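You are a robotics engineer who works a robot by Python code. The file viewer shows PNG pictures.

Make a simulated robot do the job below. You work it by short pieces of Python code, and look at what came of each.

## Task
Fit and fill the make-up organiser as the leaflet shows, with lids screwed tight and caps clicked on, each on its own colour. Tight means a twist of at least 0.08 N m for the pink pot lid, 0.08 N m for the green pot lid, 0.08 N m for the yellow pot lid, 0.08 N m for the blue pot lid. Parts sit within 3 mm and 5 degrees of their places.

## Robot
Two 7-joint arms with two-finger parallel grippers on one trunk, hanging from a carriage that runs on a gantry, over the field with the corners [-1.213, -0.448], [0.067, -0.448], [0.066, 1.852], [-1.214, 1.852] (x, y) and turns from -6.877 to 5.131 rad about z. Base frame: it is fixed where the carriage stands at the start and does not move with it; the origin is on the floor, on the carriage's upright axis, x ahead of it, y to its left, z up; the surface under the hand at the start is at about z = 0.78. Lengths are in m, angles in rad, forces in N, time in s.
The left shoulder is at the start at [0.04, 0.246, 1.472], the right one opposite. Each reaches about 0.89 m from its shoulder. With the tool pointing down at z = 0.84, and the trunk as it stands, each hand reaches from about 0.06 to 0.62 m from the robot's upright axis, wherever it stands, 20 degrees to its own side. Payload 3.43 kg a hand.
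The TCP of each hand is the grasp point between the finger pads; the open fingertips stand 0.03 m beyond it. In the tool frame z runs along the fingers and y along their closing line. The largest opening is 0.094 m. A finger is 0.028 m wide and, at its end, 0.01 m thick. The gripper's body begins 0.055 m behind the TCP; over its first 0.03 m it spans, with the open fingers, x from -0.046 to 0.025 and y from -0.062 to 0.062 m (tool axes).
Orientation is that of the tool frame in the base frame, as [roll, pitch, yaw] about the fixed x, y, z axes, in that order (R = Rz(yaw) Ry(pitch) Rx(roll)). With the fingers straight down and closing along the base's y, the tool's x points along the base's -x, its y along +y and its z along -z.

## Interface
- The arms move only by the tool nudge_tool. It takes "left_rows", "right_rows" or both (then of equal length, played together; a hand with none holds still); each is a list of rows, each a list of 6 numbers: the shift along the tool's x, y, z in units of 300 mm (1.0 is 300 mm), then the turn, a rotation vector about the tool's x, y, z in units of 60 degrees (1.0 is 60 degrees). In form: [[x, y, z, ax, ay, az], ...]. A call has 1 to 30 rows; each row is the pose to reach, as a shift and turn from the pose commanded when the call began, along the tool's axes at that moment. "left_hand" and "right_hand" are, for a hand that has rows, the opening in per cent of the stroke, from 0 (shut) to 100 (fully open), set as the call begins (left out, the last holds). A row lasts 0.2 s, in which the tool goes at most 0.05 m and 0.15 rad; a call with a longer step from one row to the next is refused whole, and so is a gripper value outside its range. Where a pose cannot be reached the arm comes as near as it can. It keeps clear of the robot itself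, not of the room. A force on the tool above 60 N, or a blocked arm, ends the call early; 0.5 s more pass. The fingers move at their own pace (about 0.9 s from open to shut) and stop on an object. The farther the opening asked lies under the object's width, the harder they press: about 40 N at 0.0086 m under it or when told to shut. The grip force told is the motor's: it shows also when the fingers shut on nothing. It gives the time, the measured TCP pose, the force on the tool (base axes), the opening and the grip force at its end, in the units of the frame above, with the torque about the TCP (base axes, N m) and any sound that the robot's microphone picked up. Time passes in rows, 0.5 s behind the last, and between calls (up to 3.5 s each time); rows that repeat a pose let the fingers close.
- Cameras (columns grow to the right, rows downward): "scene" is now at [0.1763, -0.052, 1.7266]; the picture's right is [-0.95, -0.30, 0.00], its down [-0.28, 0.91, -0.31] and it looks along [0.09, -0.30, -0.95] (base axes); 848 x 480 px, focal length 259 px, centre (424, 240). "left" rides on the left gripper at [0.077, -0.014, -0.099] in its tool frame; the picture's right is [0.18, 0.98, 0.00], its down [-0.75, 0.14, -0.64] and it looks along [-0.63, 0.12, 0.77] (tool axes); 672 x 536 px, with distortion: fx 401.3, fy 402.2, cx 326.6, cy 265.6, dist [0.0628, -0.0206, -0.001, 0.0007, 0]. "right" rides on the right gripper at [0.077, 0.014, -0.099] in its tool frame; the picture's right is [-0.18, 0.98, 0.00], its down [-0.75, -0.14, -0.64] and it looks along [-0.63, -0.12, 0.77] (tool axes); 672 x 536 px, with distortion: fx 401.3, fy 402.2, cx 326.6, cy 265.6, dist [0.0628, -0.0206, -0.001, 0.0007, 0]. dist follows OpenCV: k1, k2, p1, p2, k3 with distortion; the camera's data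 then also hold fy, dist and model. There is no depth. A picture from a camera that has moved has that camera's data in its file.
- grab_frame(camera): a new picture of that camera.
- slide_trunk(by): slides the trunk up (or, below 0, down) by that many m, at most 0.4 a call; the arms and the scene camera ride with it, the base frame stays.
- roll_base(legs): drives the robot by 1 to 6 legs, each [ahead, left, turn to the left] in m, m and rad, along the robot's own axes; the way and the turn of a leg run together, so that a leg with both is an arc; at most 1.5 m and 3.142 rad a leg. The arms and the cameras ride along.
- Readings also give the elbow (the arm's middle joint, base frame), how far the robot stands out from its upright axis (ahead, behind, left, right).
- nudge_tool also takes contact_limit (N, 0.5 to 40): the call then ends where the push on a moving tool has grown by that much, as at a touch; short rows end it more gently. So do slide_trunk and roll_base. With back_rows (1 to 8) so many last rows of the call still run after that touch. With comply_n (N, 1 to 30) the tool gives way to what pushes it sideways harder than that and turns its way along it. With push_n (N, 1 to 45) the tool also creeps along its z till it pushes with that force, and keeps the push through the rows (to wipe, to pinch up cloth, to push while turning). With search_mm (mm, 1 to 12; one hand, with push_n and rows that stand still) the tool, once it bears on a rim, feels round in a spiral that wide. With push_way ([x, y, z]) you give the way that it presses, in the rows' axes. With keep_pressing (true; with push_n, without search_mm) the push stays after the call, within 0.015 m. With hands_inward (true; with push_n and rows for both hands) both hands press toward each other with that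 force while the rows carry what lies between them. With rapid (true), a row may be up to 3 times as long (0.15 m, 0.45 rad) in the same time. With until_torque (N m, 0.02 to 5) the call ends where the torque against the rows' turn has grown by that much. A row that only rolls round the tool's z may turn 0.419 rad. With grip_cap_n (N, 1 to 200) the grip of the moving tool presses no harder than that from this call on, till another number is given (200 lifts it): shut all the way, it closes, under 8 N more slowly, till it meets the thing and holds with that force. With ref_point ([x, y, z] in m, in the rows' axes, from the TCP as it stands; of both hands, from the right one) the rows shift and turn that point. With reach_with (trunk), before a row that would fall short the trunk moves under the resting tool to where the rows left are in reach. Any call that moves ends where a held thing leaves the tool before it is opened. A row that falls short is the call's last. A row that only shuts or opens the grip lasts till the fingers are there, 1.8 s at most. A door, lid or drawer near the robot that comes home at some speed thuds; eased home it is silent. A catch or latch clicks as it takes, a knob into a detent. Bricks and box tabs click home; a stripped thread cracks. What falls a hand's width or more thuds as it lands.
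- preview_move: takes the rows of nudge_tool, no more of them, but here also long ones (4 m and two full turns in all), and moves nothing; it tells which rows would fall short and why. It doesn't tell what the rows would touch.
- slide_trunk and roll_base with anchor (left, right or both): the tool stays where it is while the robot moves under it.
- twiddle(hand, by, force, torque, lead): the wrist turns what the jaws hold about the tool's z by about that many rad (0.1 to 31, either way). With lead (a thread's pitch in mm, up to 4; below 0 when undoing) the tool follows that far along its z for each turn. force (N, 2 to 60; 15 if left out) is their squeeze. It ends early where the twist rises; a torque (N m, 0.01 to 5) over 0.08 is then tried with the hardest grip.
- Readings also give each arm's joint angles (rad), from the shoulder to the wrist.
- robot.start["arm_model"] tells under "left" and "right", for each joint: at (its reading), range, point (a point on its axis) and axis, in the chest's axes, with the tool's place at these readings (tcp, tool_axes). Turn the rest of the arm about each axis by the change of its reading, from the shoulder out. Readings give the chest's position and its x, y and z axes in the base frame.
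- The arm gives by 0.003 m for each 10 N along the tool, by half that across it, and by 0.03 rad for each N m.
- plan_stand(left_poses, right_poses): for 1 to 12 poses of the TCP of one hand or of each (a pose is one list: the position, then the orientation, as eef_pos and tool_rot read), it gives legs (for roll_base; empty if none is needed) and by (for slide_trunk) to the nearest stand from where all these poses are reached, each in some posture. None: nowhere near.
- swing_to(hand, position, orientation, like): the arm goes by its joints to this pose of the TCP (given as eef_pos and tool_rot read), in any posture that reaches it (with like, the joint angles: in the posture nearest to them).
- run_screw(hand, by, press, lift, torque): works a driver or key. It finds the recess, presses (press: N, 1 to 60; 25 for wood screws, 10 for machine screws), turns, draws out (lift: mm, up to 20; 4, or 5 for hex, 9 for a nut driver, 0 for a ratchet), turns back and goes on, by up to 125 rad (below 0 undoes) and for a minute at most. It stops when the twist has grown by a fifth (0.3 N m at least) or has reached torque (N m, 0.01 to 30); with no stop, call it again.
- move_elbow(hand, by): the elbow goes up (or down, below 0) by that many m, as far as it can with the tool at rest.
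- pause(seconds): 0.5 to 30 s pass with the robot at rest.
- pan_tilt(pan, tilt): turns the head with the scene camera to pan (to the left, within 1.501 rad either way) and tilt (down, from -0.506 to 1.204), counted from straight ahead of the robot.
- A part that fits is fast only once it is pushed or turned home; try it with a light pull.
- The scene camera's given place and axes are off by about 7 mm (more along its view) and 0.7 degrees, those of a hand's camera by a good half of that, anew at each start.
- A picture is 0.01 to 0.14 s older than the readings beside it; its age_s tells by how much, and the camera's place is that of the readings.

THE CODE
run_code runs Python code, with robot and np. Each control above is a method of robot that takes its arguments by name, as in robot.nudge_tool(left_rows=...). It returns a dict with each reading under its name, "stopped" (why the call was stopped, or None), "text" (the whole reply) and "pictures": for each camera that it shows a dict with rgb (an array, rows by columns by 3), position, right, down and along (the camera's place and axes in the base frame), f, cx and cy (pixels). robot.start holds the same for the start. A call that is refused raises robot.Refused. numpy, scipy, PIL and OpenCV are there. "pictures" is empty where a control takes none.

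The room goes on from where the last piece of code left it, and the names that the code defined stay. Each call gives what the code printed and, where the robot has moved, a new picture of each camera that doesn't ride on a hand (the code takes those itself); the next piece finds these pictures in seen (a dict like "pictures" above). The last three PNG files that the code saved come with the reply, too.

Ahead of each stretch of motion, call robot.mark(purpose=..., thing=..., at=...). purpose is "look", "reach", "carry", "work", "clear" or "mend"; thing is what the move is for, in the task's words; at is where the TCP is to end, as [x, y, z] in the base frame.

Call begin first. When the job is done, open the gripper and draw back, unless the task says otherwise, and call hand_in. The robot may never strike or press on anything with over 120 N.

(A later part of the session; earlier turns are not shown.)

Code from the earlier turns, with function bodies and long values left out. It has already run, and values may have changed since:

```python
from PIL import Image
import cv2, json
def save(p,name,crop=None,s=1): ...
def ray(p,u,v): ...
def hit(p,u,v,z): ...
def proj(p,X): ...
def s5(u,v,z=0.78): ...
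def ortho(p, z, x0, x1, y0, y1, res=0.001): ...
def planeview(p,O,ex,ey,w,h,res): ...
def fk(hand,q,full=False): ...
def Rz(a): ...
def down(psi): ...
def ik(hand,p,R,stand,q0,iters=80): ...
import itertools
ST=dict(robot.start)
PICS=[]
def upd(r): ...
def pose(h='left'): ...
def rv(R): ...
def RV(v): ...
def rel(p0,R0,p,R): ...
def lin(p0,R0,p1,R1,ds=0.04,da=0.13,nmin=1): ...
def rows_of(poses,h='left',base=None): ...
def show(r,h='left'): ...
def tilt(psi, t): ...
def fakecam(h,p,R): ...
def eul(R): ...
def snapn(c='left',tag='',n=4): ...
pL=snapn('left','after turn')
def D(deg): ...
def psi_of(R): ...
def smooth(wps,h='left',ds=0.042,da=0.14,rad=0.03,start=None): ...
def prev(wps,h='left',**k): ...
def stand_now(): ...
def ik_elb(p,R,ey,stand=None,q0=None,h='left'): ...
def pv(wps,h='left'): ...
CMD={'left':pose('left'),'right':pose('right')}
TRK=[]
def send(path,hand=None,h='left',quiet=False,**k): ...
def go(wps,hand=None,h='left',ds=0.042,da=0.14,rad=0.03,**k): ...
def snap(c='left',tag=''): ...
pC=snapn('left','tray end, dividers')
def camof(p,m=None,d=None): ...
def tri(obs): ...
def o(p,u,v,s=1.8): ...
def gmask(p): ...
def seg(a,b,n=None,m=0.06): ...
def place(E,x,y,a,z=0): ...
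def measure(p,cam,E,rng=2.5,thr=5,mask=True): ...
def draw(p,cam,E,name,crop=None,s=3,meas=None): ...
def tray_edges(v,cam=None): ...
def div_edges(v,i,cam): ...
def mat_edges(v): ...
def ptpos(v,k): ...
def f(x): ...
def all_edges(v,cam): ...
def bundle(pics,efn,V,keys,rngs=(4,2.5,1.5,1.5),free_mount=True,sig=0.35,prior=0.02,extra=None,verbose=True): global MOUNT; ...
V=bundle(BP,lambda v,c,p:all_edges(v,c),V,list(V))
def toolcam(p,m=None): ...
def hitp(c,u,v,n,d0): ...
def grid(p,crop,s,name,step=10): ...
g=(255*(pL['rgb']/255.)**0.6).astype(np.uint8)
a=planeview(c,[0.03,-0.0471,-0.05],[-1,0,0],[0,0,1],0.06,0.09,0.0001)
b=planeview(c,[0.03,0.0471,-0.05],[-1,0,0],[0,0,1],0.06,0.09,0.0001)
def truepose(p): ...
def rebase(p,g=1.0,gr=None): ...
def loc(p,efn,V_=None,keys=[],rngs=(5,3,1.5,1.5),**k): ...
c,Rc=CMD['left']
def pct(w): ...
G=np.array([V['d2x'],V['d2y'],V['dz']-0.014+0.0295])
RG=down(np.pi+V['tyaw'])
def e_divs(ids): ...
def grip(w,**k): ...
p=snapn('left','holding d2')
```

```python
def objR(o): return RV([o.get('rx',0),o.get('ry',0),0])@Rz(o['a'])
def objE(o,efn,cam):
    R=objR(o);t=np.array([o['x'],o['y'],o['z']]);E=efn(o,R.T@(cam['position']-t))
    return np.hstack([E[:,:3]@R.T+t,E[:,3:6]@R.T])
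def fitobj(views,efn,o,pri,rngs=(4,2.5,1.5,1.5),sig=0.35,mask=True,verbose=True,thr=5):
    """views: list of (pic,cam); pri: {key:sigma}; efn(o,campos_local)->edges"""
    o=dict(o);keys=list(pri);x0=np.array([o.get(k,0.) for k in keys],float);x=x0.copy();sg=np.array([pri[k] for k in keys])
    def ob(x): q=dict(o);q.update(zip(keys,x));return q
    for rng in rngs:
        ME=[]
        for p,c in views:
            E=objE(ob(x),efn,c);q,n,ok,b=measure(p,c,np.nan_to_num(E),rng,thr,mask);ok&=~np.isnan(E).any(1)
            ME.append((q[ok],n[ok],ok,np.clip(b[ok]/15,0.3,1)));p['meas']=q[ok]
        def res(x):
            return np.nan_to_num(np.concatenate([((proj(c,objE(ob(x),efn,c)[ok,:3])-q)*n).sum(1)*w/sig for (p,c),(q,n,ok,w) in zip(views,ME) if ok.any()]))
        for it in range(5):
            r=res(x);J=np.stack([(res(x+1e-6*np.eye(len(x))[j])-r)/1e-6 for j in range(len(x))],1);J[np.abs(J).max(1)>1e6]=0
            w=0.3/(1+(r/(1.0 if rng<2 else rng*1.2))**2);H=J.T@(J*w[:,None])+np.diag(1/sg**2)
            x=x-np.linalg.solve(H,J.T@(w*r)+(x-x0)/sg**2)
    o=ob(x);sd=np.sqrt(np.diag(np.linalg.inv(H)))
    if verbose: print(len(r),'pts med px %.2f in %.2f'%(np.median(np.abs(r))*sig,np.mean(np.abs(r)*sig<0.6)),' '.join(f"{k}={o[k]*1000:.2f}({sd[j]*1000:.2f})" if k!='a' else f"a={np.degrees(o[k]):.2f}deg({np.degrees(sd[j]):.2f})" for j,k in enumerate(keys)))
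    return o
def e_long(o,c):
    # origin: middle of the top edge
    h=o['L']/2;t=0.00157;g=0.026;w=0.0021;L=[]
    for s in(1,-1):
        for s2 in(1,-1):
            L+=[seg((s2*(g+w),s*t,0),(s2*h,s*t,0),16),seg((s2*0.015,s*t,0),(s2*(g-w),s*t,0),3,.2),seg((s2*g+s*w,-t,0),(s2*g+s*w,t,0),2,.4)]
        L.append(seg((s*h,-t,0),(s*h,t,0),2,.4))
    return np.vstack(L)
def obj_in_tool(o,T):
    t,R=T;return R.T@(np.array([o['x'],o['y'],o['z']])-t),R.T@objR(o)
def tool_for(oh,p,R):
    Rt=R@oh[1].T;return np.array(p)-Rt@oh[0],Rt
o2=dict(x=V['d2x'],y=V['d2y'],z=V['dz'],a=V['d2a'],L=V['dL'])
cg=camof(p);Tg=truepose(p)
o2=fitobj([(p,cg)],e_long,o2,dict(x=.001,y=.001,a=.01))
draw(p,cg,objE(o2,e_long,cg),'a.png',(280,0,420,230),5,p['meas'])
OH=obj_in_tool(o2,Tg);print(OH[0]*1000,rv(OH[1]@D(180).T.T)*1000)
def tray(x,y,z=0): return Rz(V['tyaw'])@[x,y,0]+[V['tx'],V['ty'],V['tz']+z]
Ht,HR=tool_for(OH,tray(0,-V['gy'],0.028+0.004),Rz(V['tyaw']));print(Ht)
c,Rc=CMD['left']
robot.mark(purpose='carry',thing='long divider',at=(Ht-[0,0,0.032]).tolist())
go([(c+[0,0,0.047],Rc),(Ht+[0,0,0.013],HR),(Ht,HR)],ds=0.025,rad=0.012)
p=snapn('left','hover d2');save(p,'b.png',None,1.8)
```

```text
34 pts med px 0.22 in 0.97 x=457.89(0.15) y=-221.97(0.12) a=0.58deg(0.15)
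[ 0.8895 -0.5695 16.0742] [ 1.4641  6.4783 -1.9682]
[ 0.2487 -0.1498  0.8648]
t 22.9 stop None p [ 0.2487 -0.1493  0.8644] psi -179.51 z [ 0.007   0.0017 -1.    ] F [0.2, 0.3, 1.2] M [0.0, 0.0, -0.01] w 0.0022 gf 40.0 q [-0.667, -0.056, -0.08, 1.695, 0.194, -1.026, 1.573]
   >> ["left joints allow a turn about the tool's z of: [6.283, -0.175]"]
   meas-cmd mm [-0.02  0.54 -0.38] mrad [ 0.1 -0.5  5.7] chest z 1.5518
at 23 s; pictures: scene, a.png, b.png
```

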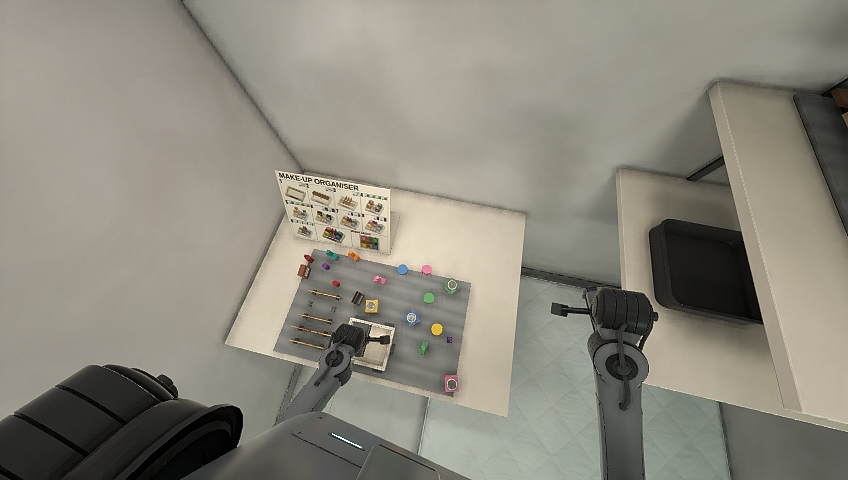

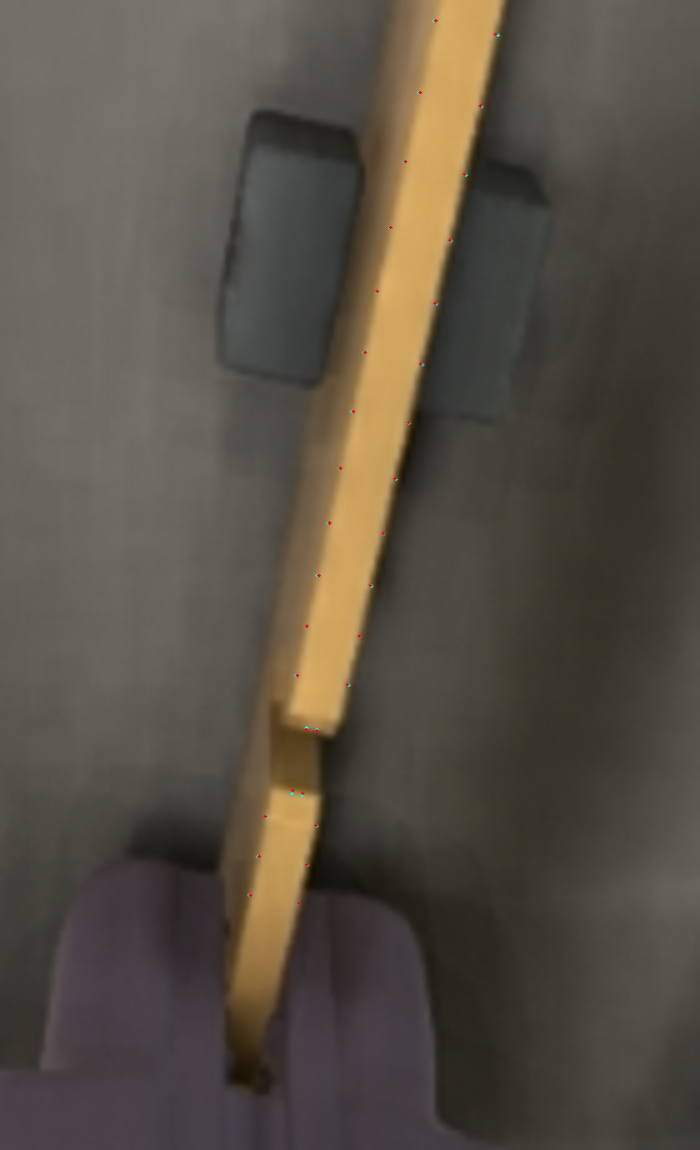

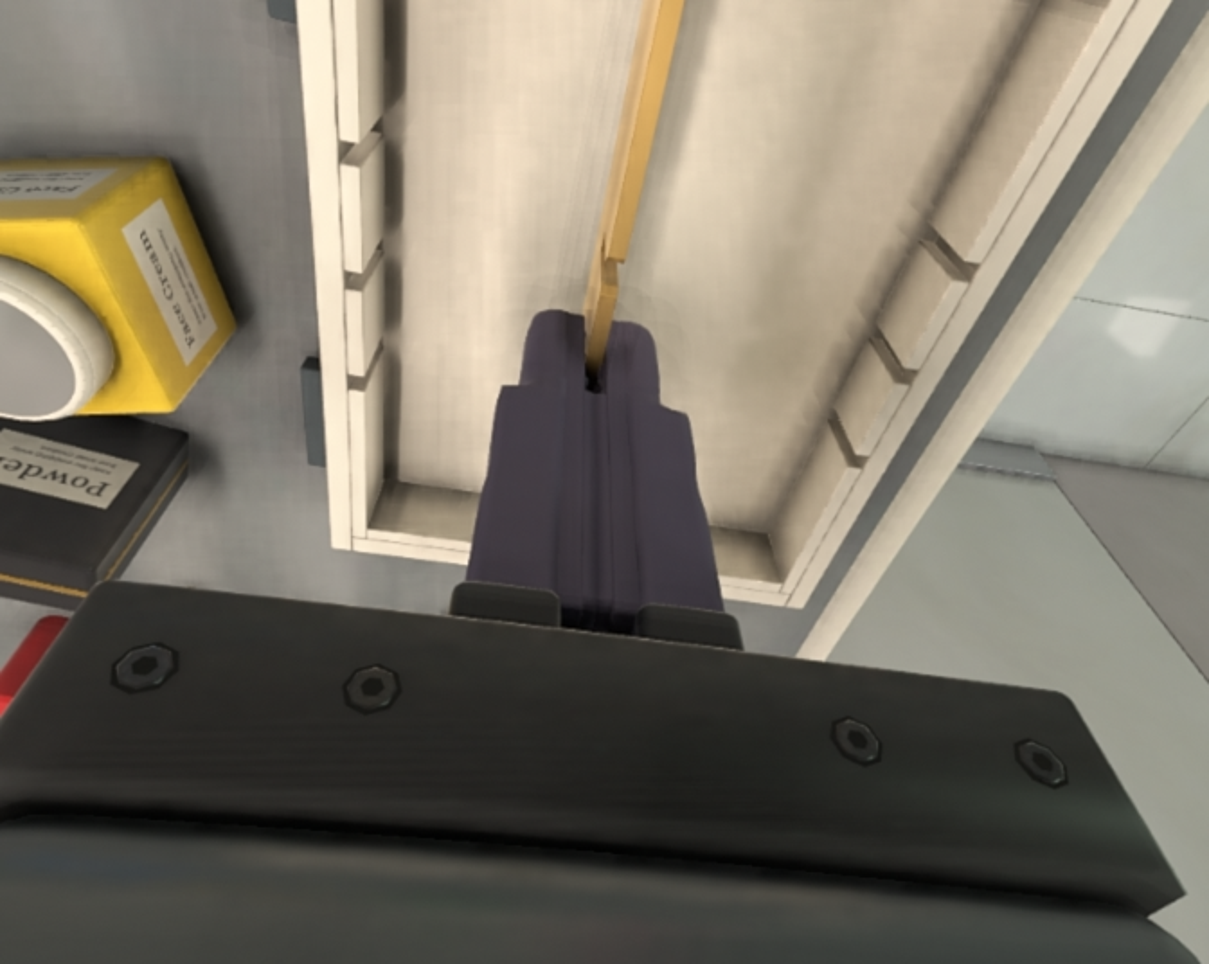

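```python
e_tray=lambda v,c,p:tray_edges(v)
loc(p,e_tray);rebase(p,0);Th=truepose(p)
cg2=dict(cg);cg2['rgb']=p['rgb']
o2b=fitobj([(p,cg2)],e_long,o2,dict(x=.001,y=.001,a=.01));OH=obj_in_tool(o2b,Tg)
def in_tray(T,OH):
    t,R=T;pw=t+R@OH[0];Rw=R@OH[1];Rt=Rz(V['tyaw'])
    return Rt.T@(pw-tray(0,0)),Rt.T@Rw
q,Rq=in_tray(Th,OH);print(q*1000,rv(Rq)*1000)
for s in(1,-1): print((q+Rq@[s*.0775,0,-.028])*1000)
draw(p,camof(p),tray_edges(V),'a.png',(150,0,672,380),2,p['meas']);
```

```text
5 115 med px 0.08817184660503015
3 116 med px 0.09659678067029749
1.5 116 med px 0.0952052050181732
1.5 116 med px 0.09911392184291946

14 116 [-0.55 -0.66  0.5   0.51 -0.25 -1.51]
true [ 0.2482 -0.15    0.8649] psi -179.59 z [ 0.0072  0.0022 -1.    ] | true-cmd mm [-0.57 -0.12  0.12] mrad [ 0.6 -0.8  4.2]
33 pts med px 0.21 in 1.00 x=457.90(0.12) y=-221.89(0.12) a=0.76deg(0.15)
[ -0.5486 -13.0666  32.1175] [ 0.6315 -0.7789  7.4272]
[ 76.9709 -12.4733   4.178 ]
[-78.0247 -13.6244   4.0569]
at 23 s; pictures: a.png
```

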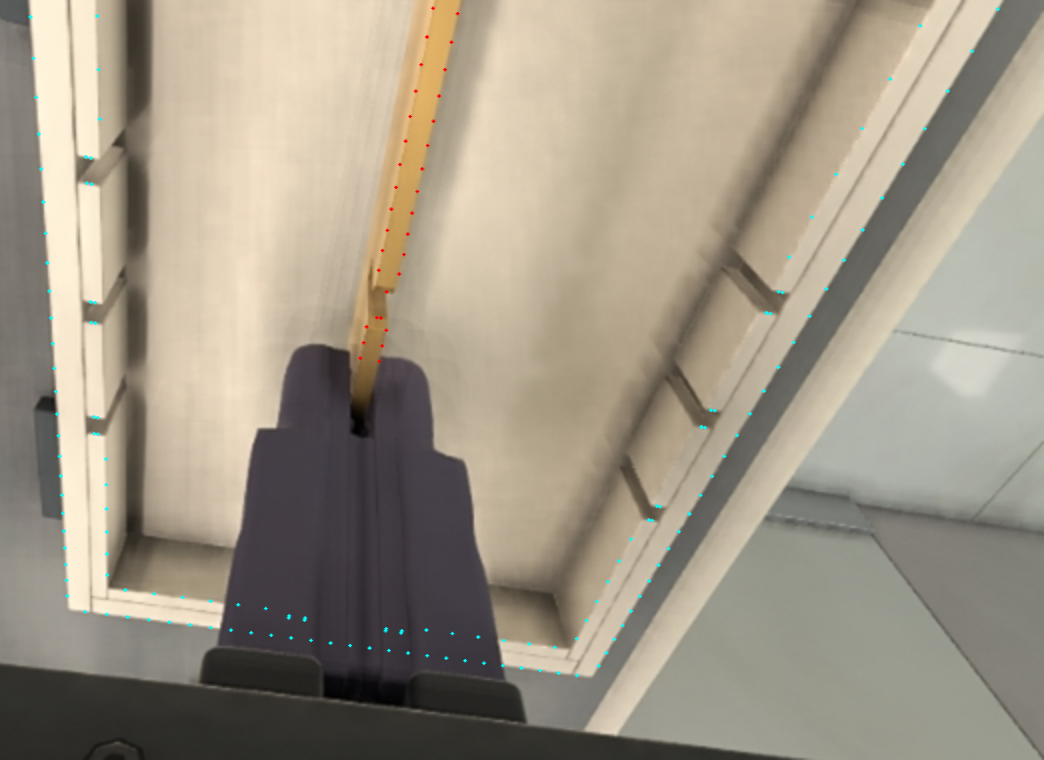

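```python
o2['a']=(o2['a']+o2b['a'])/2;o2['y']=(o2['y']+o2b['y'])/2;OH=obj_in_tool(o2,Tg)
rebase(p,1)
Ht,HR=tool_for(OH,tray(0,-V['gy'],0.028+0.0015),Rz(V['tyaw']))
send([(Ht,HR)])
p=snapn('left','hover d2 b');loc(p,e_tray,verbose=False);rebase(p,0);Th=truepose(p)
q,Rq=in_tray(Th,OH);print(q*1000,rv(Rq)*1000)
for s in(1,-1): print((q+Rq@[s*.0775,0,-.028])*1000)
```

```text
true [ 0.2482 -0.15    0.8649] psi -179.59 z [ 0.0072  0.0022 -1.    ] | true-cmd mm [-0.57 -0.12  0.12] mrad [ 0.6 -0.8  4.2]
t 23.3 stop None p [ 0.2476 -0.1498  0.8633] psi 179.85 z [ 0.006   0.0016 -1.    ] F [0.4, -0.3, -0.1] M [0.01, -0.01, -0.03] w 0.0022 gf 39.9 q [-0.663, -0.054, -0.08, 1.686, 0.19, -1.021, 1.569]
   >> ["left joints allow a turn about the tool's z of: [6.283, -0.175]"]
   meas-cmd mm [-1.12  0.09  1.02] mrad [ 0.1  0.5 -3.9] chest z 1.5518
true [ 0.2482 -0.15    0.8626] psi 179.89 z [ 0.0071  0.0014 -1.    ] | true-cmd mm [-0.54 -0.11  0.31] mrad [-0.1 -0.6 -3.1]
[ -0.5359 -13.1522  29.805 ] [-0.0669 -0.6095 -3.1261]
[ 76.9807 -13.3964   1.8522]
[-78.0185 -12.9118   1.7578]
at 23 s; pictures: scene
```

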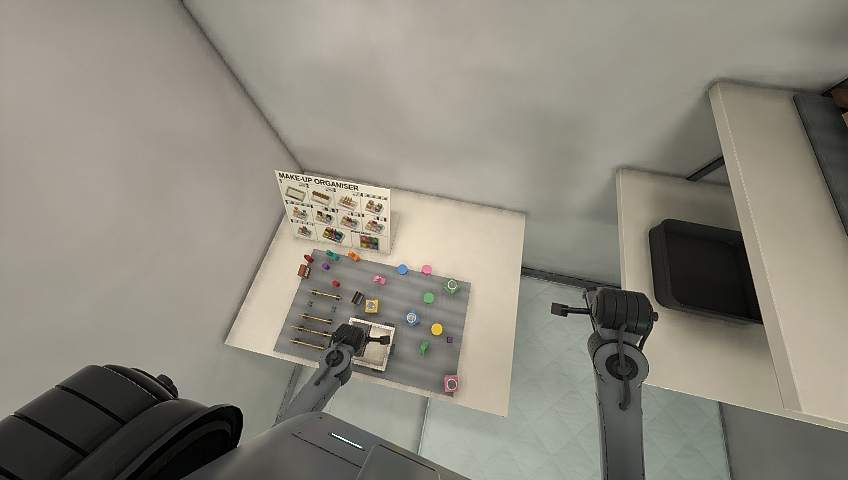

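```python
def descend(dzs,lat=(0,0),yaw=0,**k):
    c,Rc=CMD['left'];n=len(dzs)
    return send([(c+[lat[0],lat[1],-dz*1e-3],Rz(yaw)@Rc) for dz in dzs],**k)
r=descend([1,2,3,4,7,11,15,19,23,26,28,29,30,31,31.8],lat=(0.0004,0.0001),yaw=0.001,contact_limit=5)
p=snapn('left','d2 in');loc(p,e_tray,verbose=False);rebase(p,0);Th=truepose(p)
q,Rq=in_tray(Th,OH);print(q*1000,rv(Rq)*1000);save(p,'a.png',None,1.8)
```

```text
t 24.6 stop stopped in row 4 (left hand): the force on the tool changed by as much as was asked; the commanded pose now lies on the row's line, as far along as the tool got p [ 0.2499 -0.149   0.8599] psi 179.97 z [ 0.006   0.0016 -1.    ] F [-0.1, -0.4, 0.4] M [-0.02, -0.01, 0.07] w 0.0022 gf 39.6 q [-0.658, -0.056, -0.075, 1.676, 0.187, -1.016, 1.569]
   >> ["left joints allow a turn about the tool's z of: [6.283, -0.175]", "stopped in row 4 (left hand): the force on the tool changed by as much as was asked; the commanded pose now lies on the row's line, as far along as the tool got"]
   meas-cmd mm [0. 0. 0.] mrad [0. 0. 0.] chest z 1.5518
true [ 0.2491 -0.1505  0.8599] psi 179.92 z [ 0.0071  0.0019 -1.    ] | true-cmd mm [-0.85 -1.47 -0.01] mrad [ 0.3 -1.1 -0.9]
[  0.3409 -13.6156  27.1085] [ 0.4285 -0.5947 -2.739 ]
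at 25 s; pictures: scene, a.png
```

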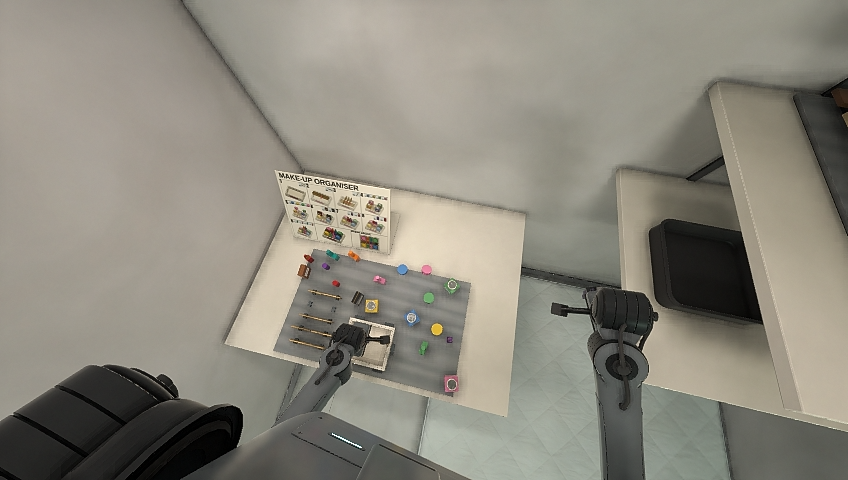

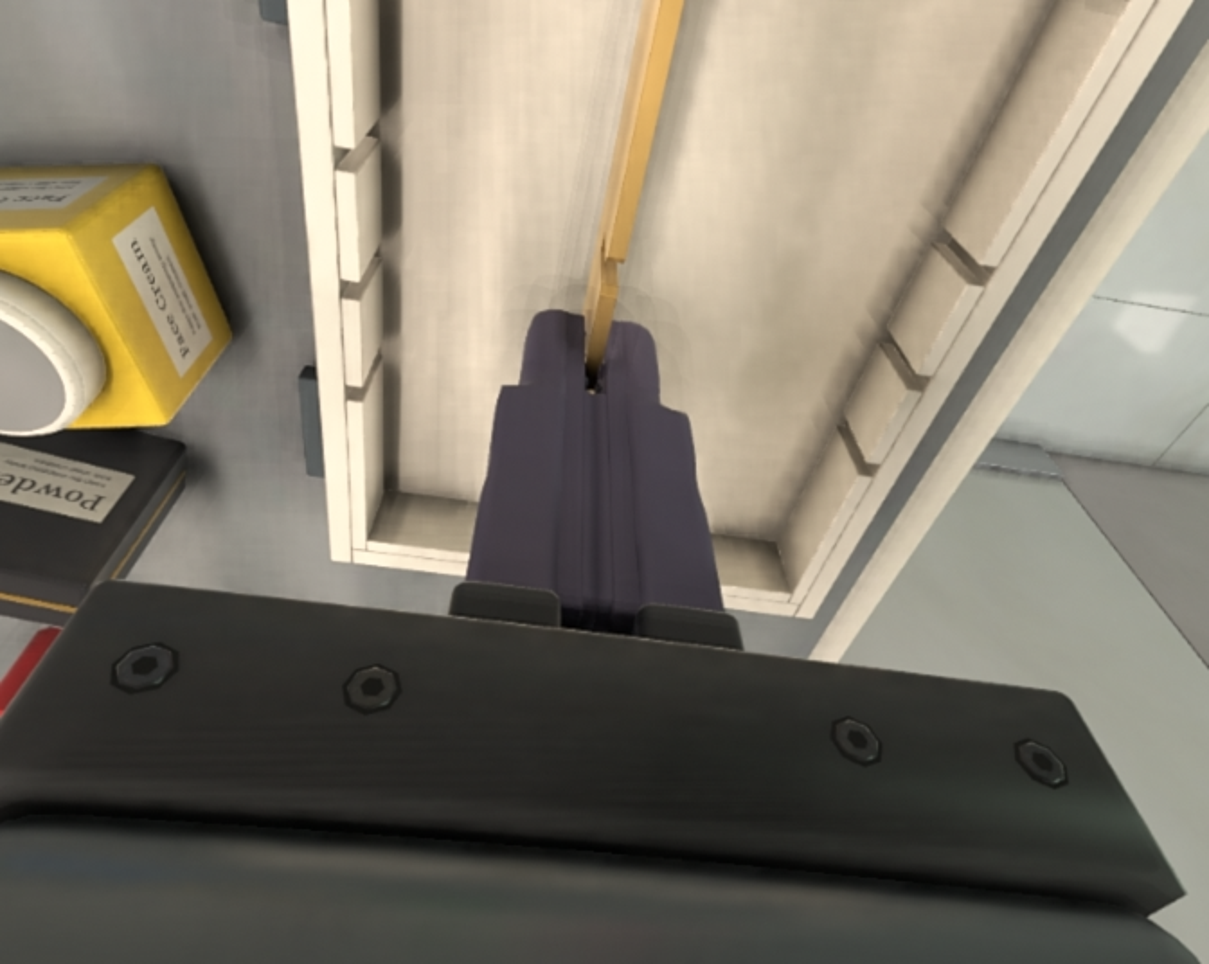

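```python
a=PICS[-2]['rgb'].astype(float);b=PICS[-1]['rgb'].astype(float)
for pp in PICS[-3:]:
    cg2=dict(cg);fitobj([(pp,cg2)],e_long,o2,dict(x=.001,y=.001,a=.01,ry=.02))
save(np.hstack([grid(PICS[-2],(310,0,400,230),5,None),grid(PICS[-1],(310,0,400,230),5,None)]),'a.png')
for pp in PICS[-3:]: print(pp['q'],truepose(pp)[0])
```

```text
33 pts med px 0.18 in 1.00 x=457.99(0.23) y=-221.87(0.12) a=0.73deg(0.18) ry=-7.92(18.10)
34 pts med px 0.19 in 1.00 x=458.04(0.25) y=-221.87(0.12) a=0.75deg(0.18) ry=-8.16(18.09)
34 pts med px 0.21 in 1.00 x=458.03(0.25) y=-221.88(0.12) a=0.77deg(0.18) ry=-8.88(18.13)
[-0.667, -0.056, -0.08, 1.695, 0.194, -1.026, 1.573] [ 0.2482 -0.15    0.8649]
[-0.663, -0.054, -0.08, 1.686, 0.19, -1.021, 1.569] [ 0.2482 -0.15    0.8626]
[-0.658, -0.056, -0.075, 1.676, 0.187, -1.016, 1.569] [ 0.2491 -0.1505  0.8599]
at 25 s; pictures: a.png
```

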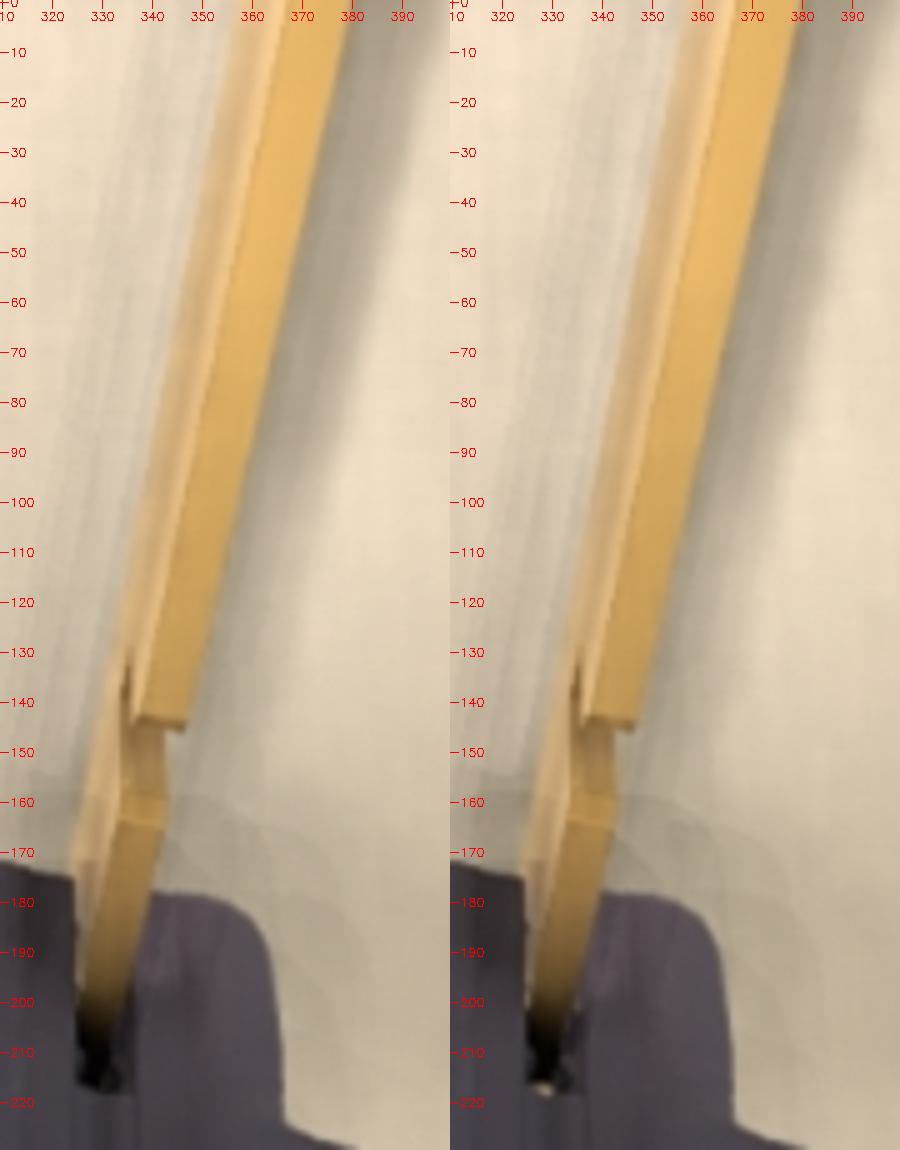

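```python
rebase(p,1)
r=descend([0,1,2,3,4,7,11,15,19,23,25,26,27,28,29],lat=(-0.0002,0.00055),yaw=0.001,contact_limit=6)
p=snapn('left','d2 in');loc(p,e_tray,verbose=False);rebase(p,0);Th=truepose(p)
q,Rq=in_tray(Th,OH);print(q*1000,rv(Rq)*1000);save(p,'a.png',None,1.8)
```

```text
true [ 0.2491 -0.1505  0.8599] psi 179.92 z [ 0.0071  0.0019 -1.    ] | true-cmd mm [-0.85 -1.47 -0.01] mrad [ 0.3 -1.1 -0.9]
t 27.5 stop stopped in row 12 (left hand): the force on the tool changed by as much as was asked; the commanded pose now lies on the row's line, as far along as the tool got p [ 0.2492 -0.1495  0.8396] psi 179.85 z [ 0.      0.0046 -1.    ] F [0.7, -0.1, 1.9] M [-0.01, 0.14, 0.05] w 0.0022 gf 40.1 q [-0.621, -0.072, -0.047, 1.59, 0.152, -0.969, 1.573]
   >> ["left joints allow a turn about the tool's z of: [6.283, -0.175]", "stopped in row 12 (left hand): the force on the tool changed by as much as was asked; the commanded pose now lies on the row's line, as far along as the tool got"]
   meas-cmd mm [0. 0. 0.] mrad [0. 0. 0.] chest z 1.5517
true [ 0.2489 -0.1503  0.8392] psi 179.86 z [ 0.0006  0.0046 -1.    ] | true-cmd mm [-0.29 -0.82 -0.41] mrad [ 0.  -0.6  0.2]
[  0.0901 -13.4223   6.4058] [ 3.1728  5.9018 -3.671 ]
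at 28 s; pictures: scene, a.png
```

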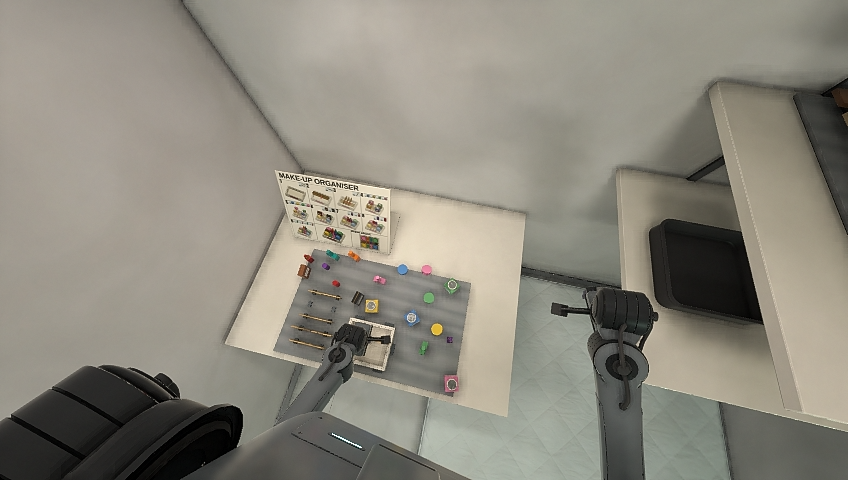

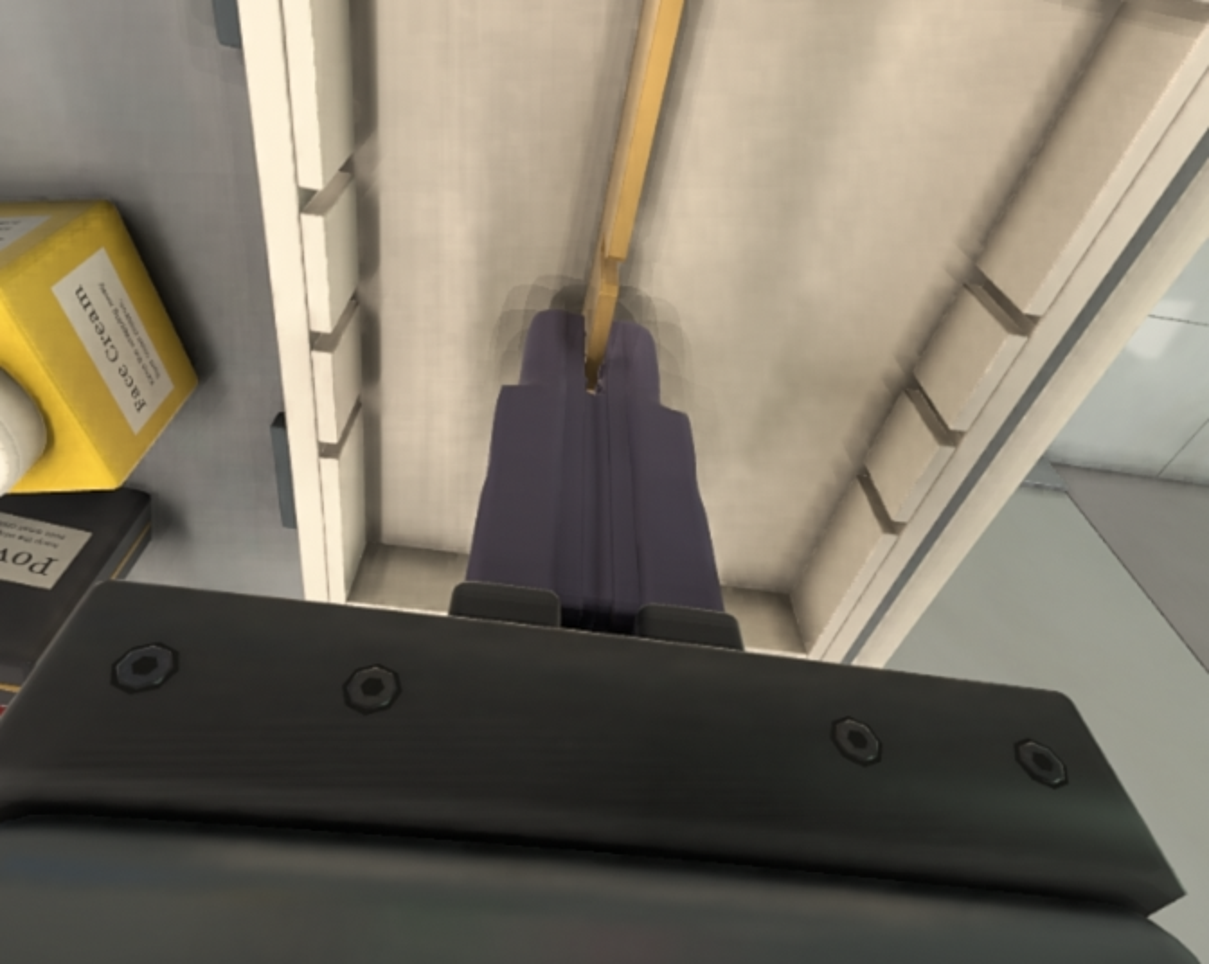

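```python
def e_floor(o,c):
    ai,bi=V['ta']-V['tw'],V['tb']-V['tw'];L=[]
    for s2 in(1,-1):
        L+=[seg((ai,s2*0.018,0),(ai,s2*bi,0),10,.1),seg((s2*0.03,bi,0),(s2*ai,bi,0),10,.1)]
    return np.vstack(L)
for z0 in(0.021,0.025,0.028):
    of=fitobj([(q_,camof(q_)) for q_ in (pC,PICS[14],p)],e_floor,dict(x=V['tx'],y=V['ty'],z=V['tz']-z0,a=V['tyaw']),dict(z=.005),thr=2);print((V['tz']-of['z'])*1000)
# side views on planes
c=camof(pC);a=planeview(c,tray(0.0747,0.03,0.005),Rz(V['tyaw'])@[0,-1,0],[0,0,-1],0.06,0.04,0.0001)
c=camof(p);b=planeview(c,tray(0.04,0.0617,0.005),Rz(V['tyaw'])@[-1,0,0],[0,0,-1],0.08,0.04,0.0001)
c=camof(PICS[12]);d=planeview(c,[V['d4x']+0.07,V['d4y']-0.0015,V['dz']+0.005],[-1,0,0],[0,0,-1],0.14,0.04,0.0001)
im=np.vstack([np.hstack([a[:,:600],b[:,:800]]),d[:,:1400]])
for y in range(50,800,50): cv2.line(im,(0,y),(30,y),(255,0,0),1);cv2.putText(im,str(((y%400)-50)//10),(32,y+4),0,0.5,(255,0,0),1)
save(im,'a.png')
```

```text
67 pts med px 0.17 in 0.94 z=795.30(0.10)
21.403841486804744
82 pts med px 0.27 in 0.72 z=792.25(0.12)
24.450598434634262
85 pts med px 0.15 in 0.93 z=789.48(0.15)
27.225205470842283
at 28 s; pictures: a.png
```

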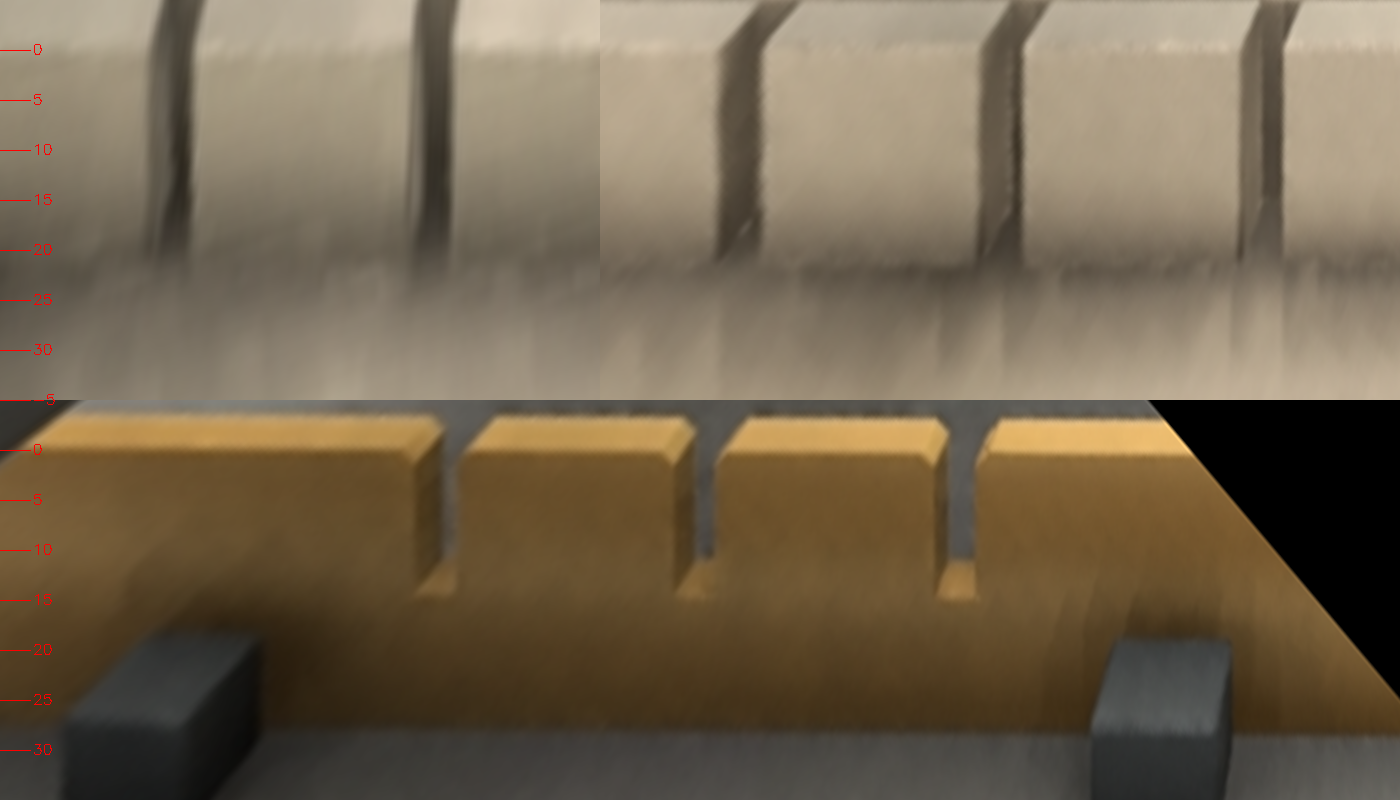

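```python
rebase(p,1)
c,Rc=CMD['left']
robot.mark(purpose='clear',thing='long divider',at=(c+[0,0,0.03]).tolist())
grip(0.020,quiet=True)
G=np.array([V['d4x'],V['d4y']+0.0003,V['dz']-0.014+0.0295]);RG=down(np.pi+V['tyaw'])
robot.mark(purpose='reach',thing='second long divider',at=G.tolist())
go([(c+[0,0,0.035],Rc),(G+[0,0,0.04],RG),(G,RG)],ds=0.03,rad=0.015)
p=snapn('left','at d4');save(p,'a.png',None,1.5)
loc(p,e_divs([1,3,4,5]));rebase(p,0);print(G)
```

```text
true [ 0.2489 -0.1503  0.8392] psi 179.86 z [ 0.0006  0.0046 -1.    ] | true-cmd mm [-0.29 -0.82 -0.41] mrad [ 0.  -0.6  0.2]
t 31.0 stop None p [ 0.4579 -0.1293  0.8324] psi -179.74 z [ 0.008  -0.0006 -1.    ] F [-0.4, -0.1, 0.2] M [0.0, -0.04, -0.01] w 0.0203 gf 0.0 q [-0.567, -0.023, 0.579, 1.452, -0.449, -0.899, 1.555]
   >> ["left joints allow a turn about the tool's z of: [6.283, -0.698]"]
   meas-cmd mm [0.64 1.73 2.57] mrad [-0.6 -8.  -0.3] chest z 1.5522
5 76 med px 0.9760780271483379
3 64 med px 0.33044868312113346
1.5 55 med px 0.34091905956548607
1.5 52 med px 0.223619492902081

18 52 [-0.81 -0.24  1.9  -0.85  0.75 -1.26]
true [ 0.4571 -0.1295  0.8343] psi -179.81 z [ 0.0073 -0.0014 -1.    ] | true-cmd mm [-0.17  1.48  4.46] mrad [-1.4 -7.3 -1.6]
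[ 0.4573 -0.131   0.8298]
at 31 s; pictures: scene, a.png
```

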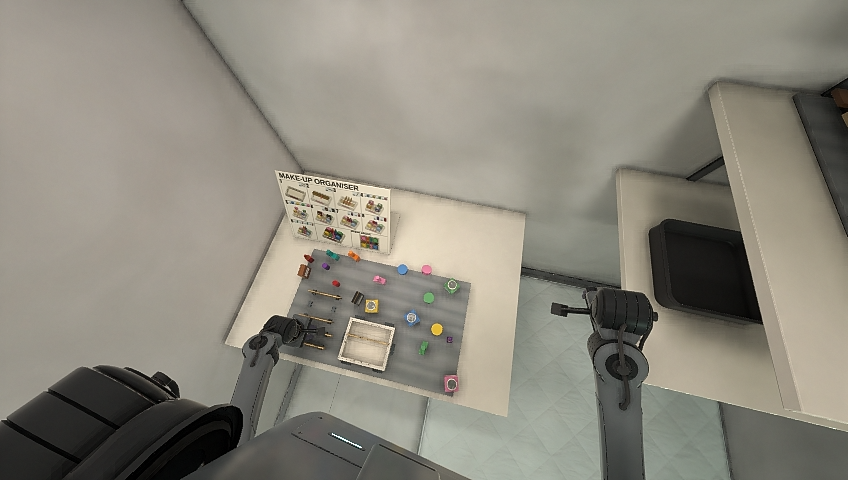

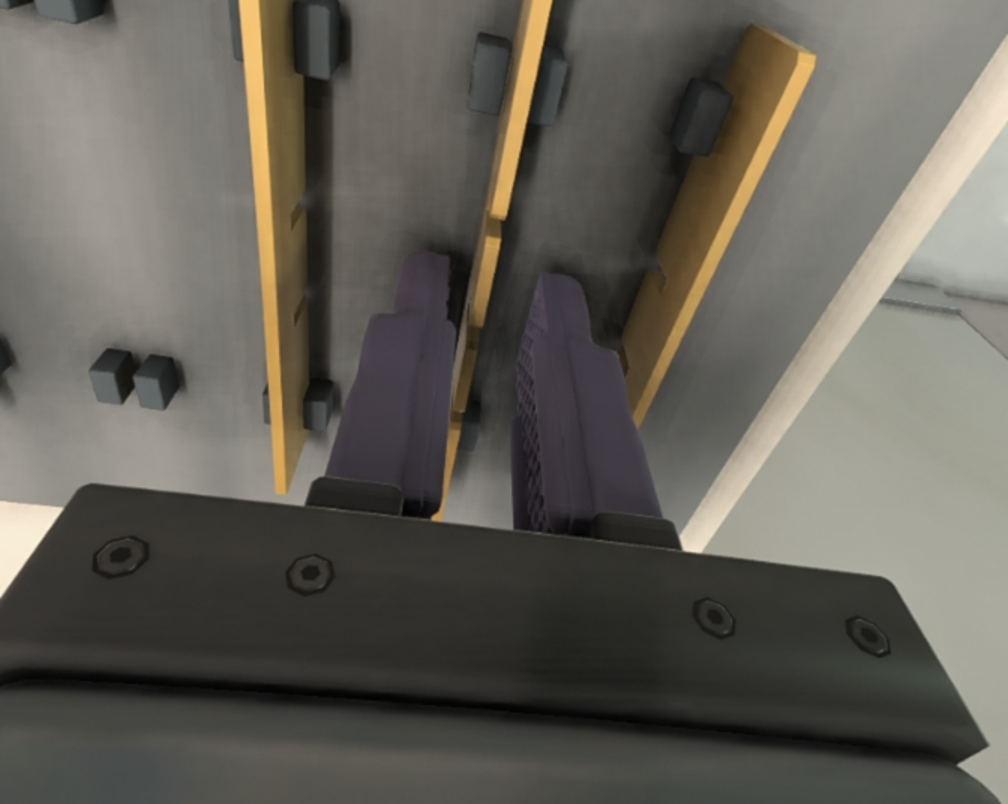

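```python
def gradimg(p):
    if 'gr' not in p:
        f=cv2.GaussianBlur(p['rgb'].astype(np.float32),(0,0),1.0)
        p['gr']=(cv2.Sobel(f,cv2.CV_32F,1,0,ksize=3)/8,cv2.Sobel(f,cv2.CV_32F,0,1,ksize=3)/8)
    return p['gr']
def support(p,cam,E,shifts,mask=True):
    gx,gy=gradimg(p);H,W=gx.shape[:2];E=E[~np.isnan(E).any(1)]
    X=E[:,:3]-cam['position'];E=E[X@cam['along']>0.6*np.linalg.norm(X,axis=1)]
    uv=proj(cam,E[:,:3]);t=proj(cam,E[:,:3]+E[:,3:6]*1e-4)-uv;t/=np.linalg.norm(t,axis=1)[:,None]
    ok=(uv[:,0]>0)&(uv[:,0]<W-1)&(uv[:,1]>0)&(uv[:,1]<H-1);E,uv,t=E[ok],uv[ok],t[ok]
    J=np.stack([(proj(cam,E[:,:3]+1e-4*np.eye(3)[j])-uv)/1e-4 for j in range(3)],2)
    q=uv[None]+np.einsum('nij,sj->sni',J,shifts)
    ii=np.clip(q.round(),0,[W-1,H-1]).astype(int)
    g=np.linalg.norm(gx[ii[...,1],ii[...,0]]*-t[None,:,1,None]+gy[ii[...,1],ii[...,0]]*t[None,:,0,None],axis=2)
    g=np.minimum(g,30)**0.7
    if mask: g*=~gmask(p)[ii[...,1],ii[...,0]]
    return g.sum(1)
def loc(p,efn,V_=None,keys=[],rngs=(3,2,1.5),span=0.0028,**k):
    V_=V if V_ is None else V_
    p['d']=np.zeros(6);c=camof(p);a=np.linspace(-span,span,15);sh=np.array(list(itertools.product(a,a,a[::2])))
    s=support(p,c,efn(V_,c,p),sh);s=s*np.exp(-0.03*(np.linalg.norm(sh,axis=1)/0.002)**2);p['d'][:3]=-sh[s.argmax()]
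    return bundle([p],efn,V_,keys,rngs,free_mount=False,**k)
p=snapn('left','at d4')
loc(p,e_divs([1,3,4,5]));rebase(p,0);print(G)
draw(p,camof(p),e_divs([1,3,4,5])(V,None,p),'b.png',(0,0,672,380),2,p['meas']);
```

```text
3 79 med px 0.16678615494208132
2 79 med px 0.1410085542380922
1.5 79 med px 0.14664188121598262

19 79 [-0.4   1.62 -1.77  0.88 -0.57 -0.4 ]
true [ 0.4575 -0.1277  0.8306] psi -179.76 z [ 0.0086  0.0003 -1.    ] | true-cmd mm [0.24 3.34 0.79] mrad [ 0.3 -8.6 -0.7]
[ 0.4573 -0.131   0.8298]
at 31 s; pictures: b.png
```

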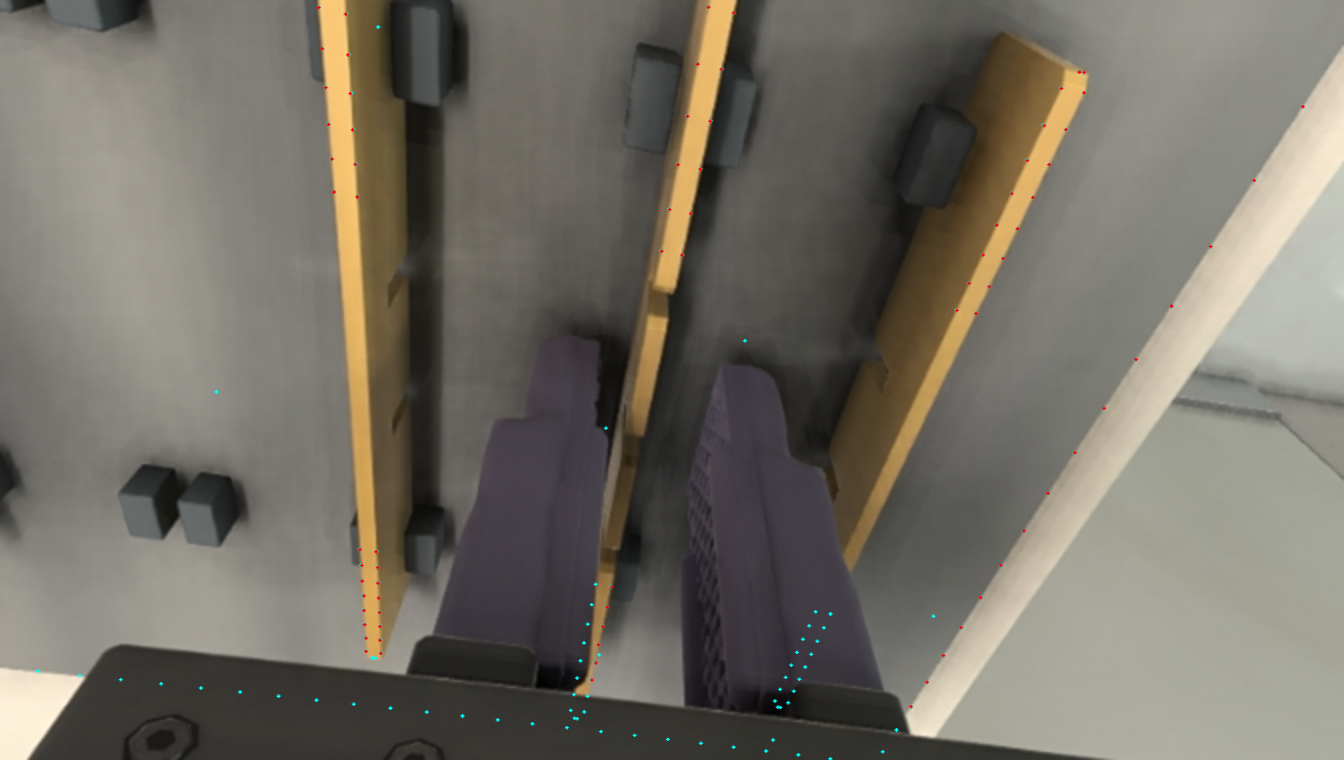

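```python
# keep CMD as an estimate of the true commanded pose; ERR is the arm's local lag
c,Rc=CMD['left'];CMD['left']=(c+[0.0002,0.0018,0.0005],RV([-.0027,-.0067,.0026])@Rc)
def send(path,hand=None,h='left',quiet=False,**k):
    while path:
        sg,path=path[:30],path[30:]
        a={h+'_rows':rows_of(sg,h,CMD[h])};a.update(k)
        if hand is not None: a[h+'_hand']=float(hand)
        c0=CMD[h];r=upd(robot.nudge_tool(**a))
        if 'push_n' in k or 'comply_n' in k:
            CMD[h]=pose(h);break
        if r.get('stopped'):
            pm,Rm=pose(h);dense=[]
            for A,B in zip([c0]+sg[:-1],sg): dense+=lin(np.array(A[0],float),A[1],np.array(B[0],float),B[1],0.0002,0.002)
            CMD[h]=min(dense,key=lambda d:np.linalg.norm(d[0]-pm)**2+(0.1*np.linalg.norm(rv(d[1].T@Rm)))**2);break
        CMD[h]=(np.array(sg[-1][0],float),sg[-1][1])
    p,R=pose(h);TRK.append((CMD[h],(p,R)))
    if not quiet:
        show(r,h);print('   meas-cmd mm',((p-CMD[h][0])*1000).round(2),'mrad',(rv(R@CMD[h][1].T)*1000).round(1),'chest z',ST['chest position'][2])
    return r
def show(r,h='left'):
    p,R=pose(h)
    print('t',ST['t'],'p',p,'psi %.2f'%psi_of(R),'F',ST[h+'_ft_force'],'M',ST[h+'_moment'],'w',ST[h+'_grip_width'],'gf',ST[h+'_finger_force'],'q',ST[h+'_joint angles'])
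    known=('t:','left_','right_','trunk travel','robot x','stands out','chest','head pan','left joints allow')
    ex=[l for l in r['text'].split('\n') if l and not l.startswith(known)]
    if ex: print('   >>',ex)
ERRS=[]
def err(p,g=0.0):
    t,R=truepose(p);c,Rc=CMD['left'];dp=t-c;dr=rv(R@Rc.T);ERRS.append((t,dp,dr,p['q']))
    print('true',t,'psi %.2f'%psi_of(R),'| true-cmd mm',(dp*1000).round(2),'mrad',(dr*1000).round(1))
    if g: CMD['left']=(c+g*dp,RV(g*dr)@Rc)
def corr(T,target,g=1.0,gr=1.0):
    """commanded pose that brings the true pose T to target"""
    c,Rc=CMD['left'];dp=target[0]-T[0];dp=dp*[g,g,1]
    return c+dp,RV(gr*rv(target[1]@T[1].T))@Rc
send([corr(truepose(p),(G,RG),0.9,0.4)])
grip(0)
p=snapn('left','holding d4');loc(p,e_divs([1,3,5]));err(p)
cg=camof(p);Tg=truepose(p)
o4=fitobj([(p,cg)],e_long,dict(x=V['d4x'],y=V['d4y'],z=V['dz'],a=V['d4a'],L=V['dL']),dict(x=.001,y=.001,a=.01))
OH=obj_in_tool(o4,Tg);print(OH[0]*1000,rv(OH[1]@D(180))*1000)
```

```text
t 31.6 p [ 0.4576 -0.1322  0.8307] psi -179.62 F [0.0, 0.3, 0.0] M [0.02, -0.02, -0.01] w 0.0203 gf 0.1 q [-0.56, -0.021, 0.576, 1.447, -0.443, -0.902, 1.555]
   meas-cmd mm [0.36 0.04 1.16] mrad [ 2.3 -4.7 -1.2] chest z 1.5522
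t 32.3 p [ 0.4576 -0.1318  0.8306] psi -179.56 F [0.8, 0.9, 0.5] M [0.01, 0.0, -0.02] w 0.0021 gf 39.9 q [-0.56, -0.023, 0.578, 1.447, -0.443, -0.902, 1.555]
   meas-cmd mm [0.36 0.44 1.06] mrad [ 3.3 -2.7 -0.2] chest z 1.5522
3 73 med px 0.16574656025455065
2 70 med px 0.1707958247857649
1.5 70 med px 0.18604077030446842

20 70 [-0.94  0.49 -0.63  0.74 -0.88  0.44]
true [ 0.4567 -0.1313  0.83  ] psi -179.54 | true-cmd mm [-0.58  0.93  0.43] mrad [ 4.  -3.6  0.3]
32 pts med px 0.13 in 0.97 x=457.32(0.15) y=-131.86(0.12) a=0.55deg(0.15)
[-0.5512 -0.5701 15.641 ] [ 1.1332  6.8883 -1.584 ]
at 32 s; pictures: scene
```

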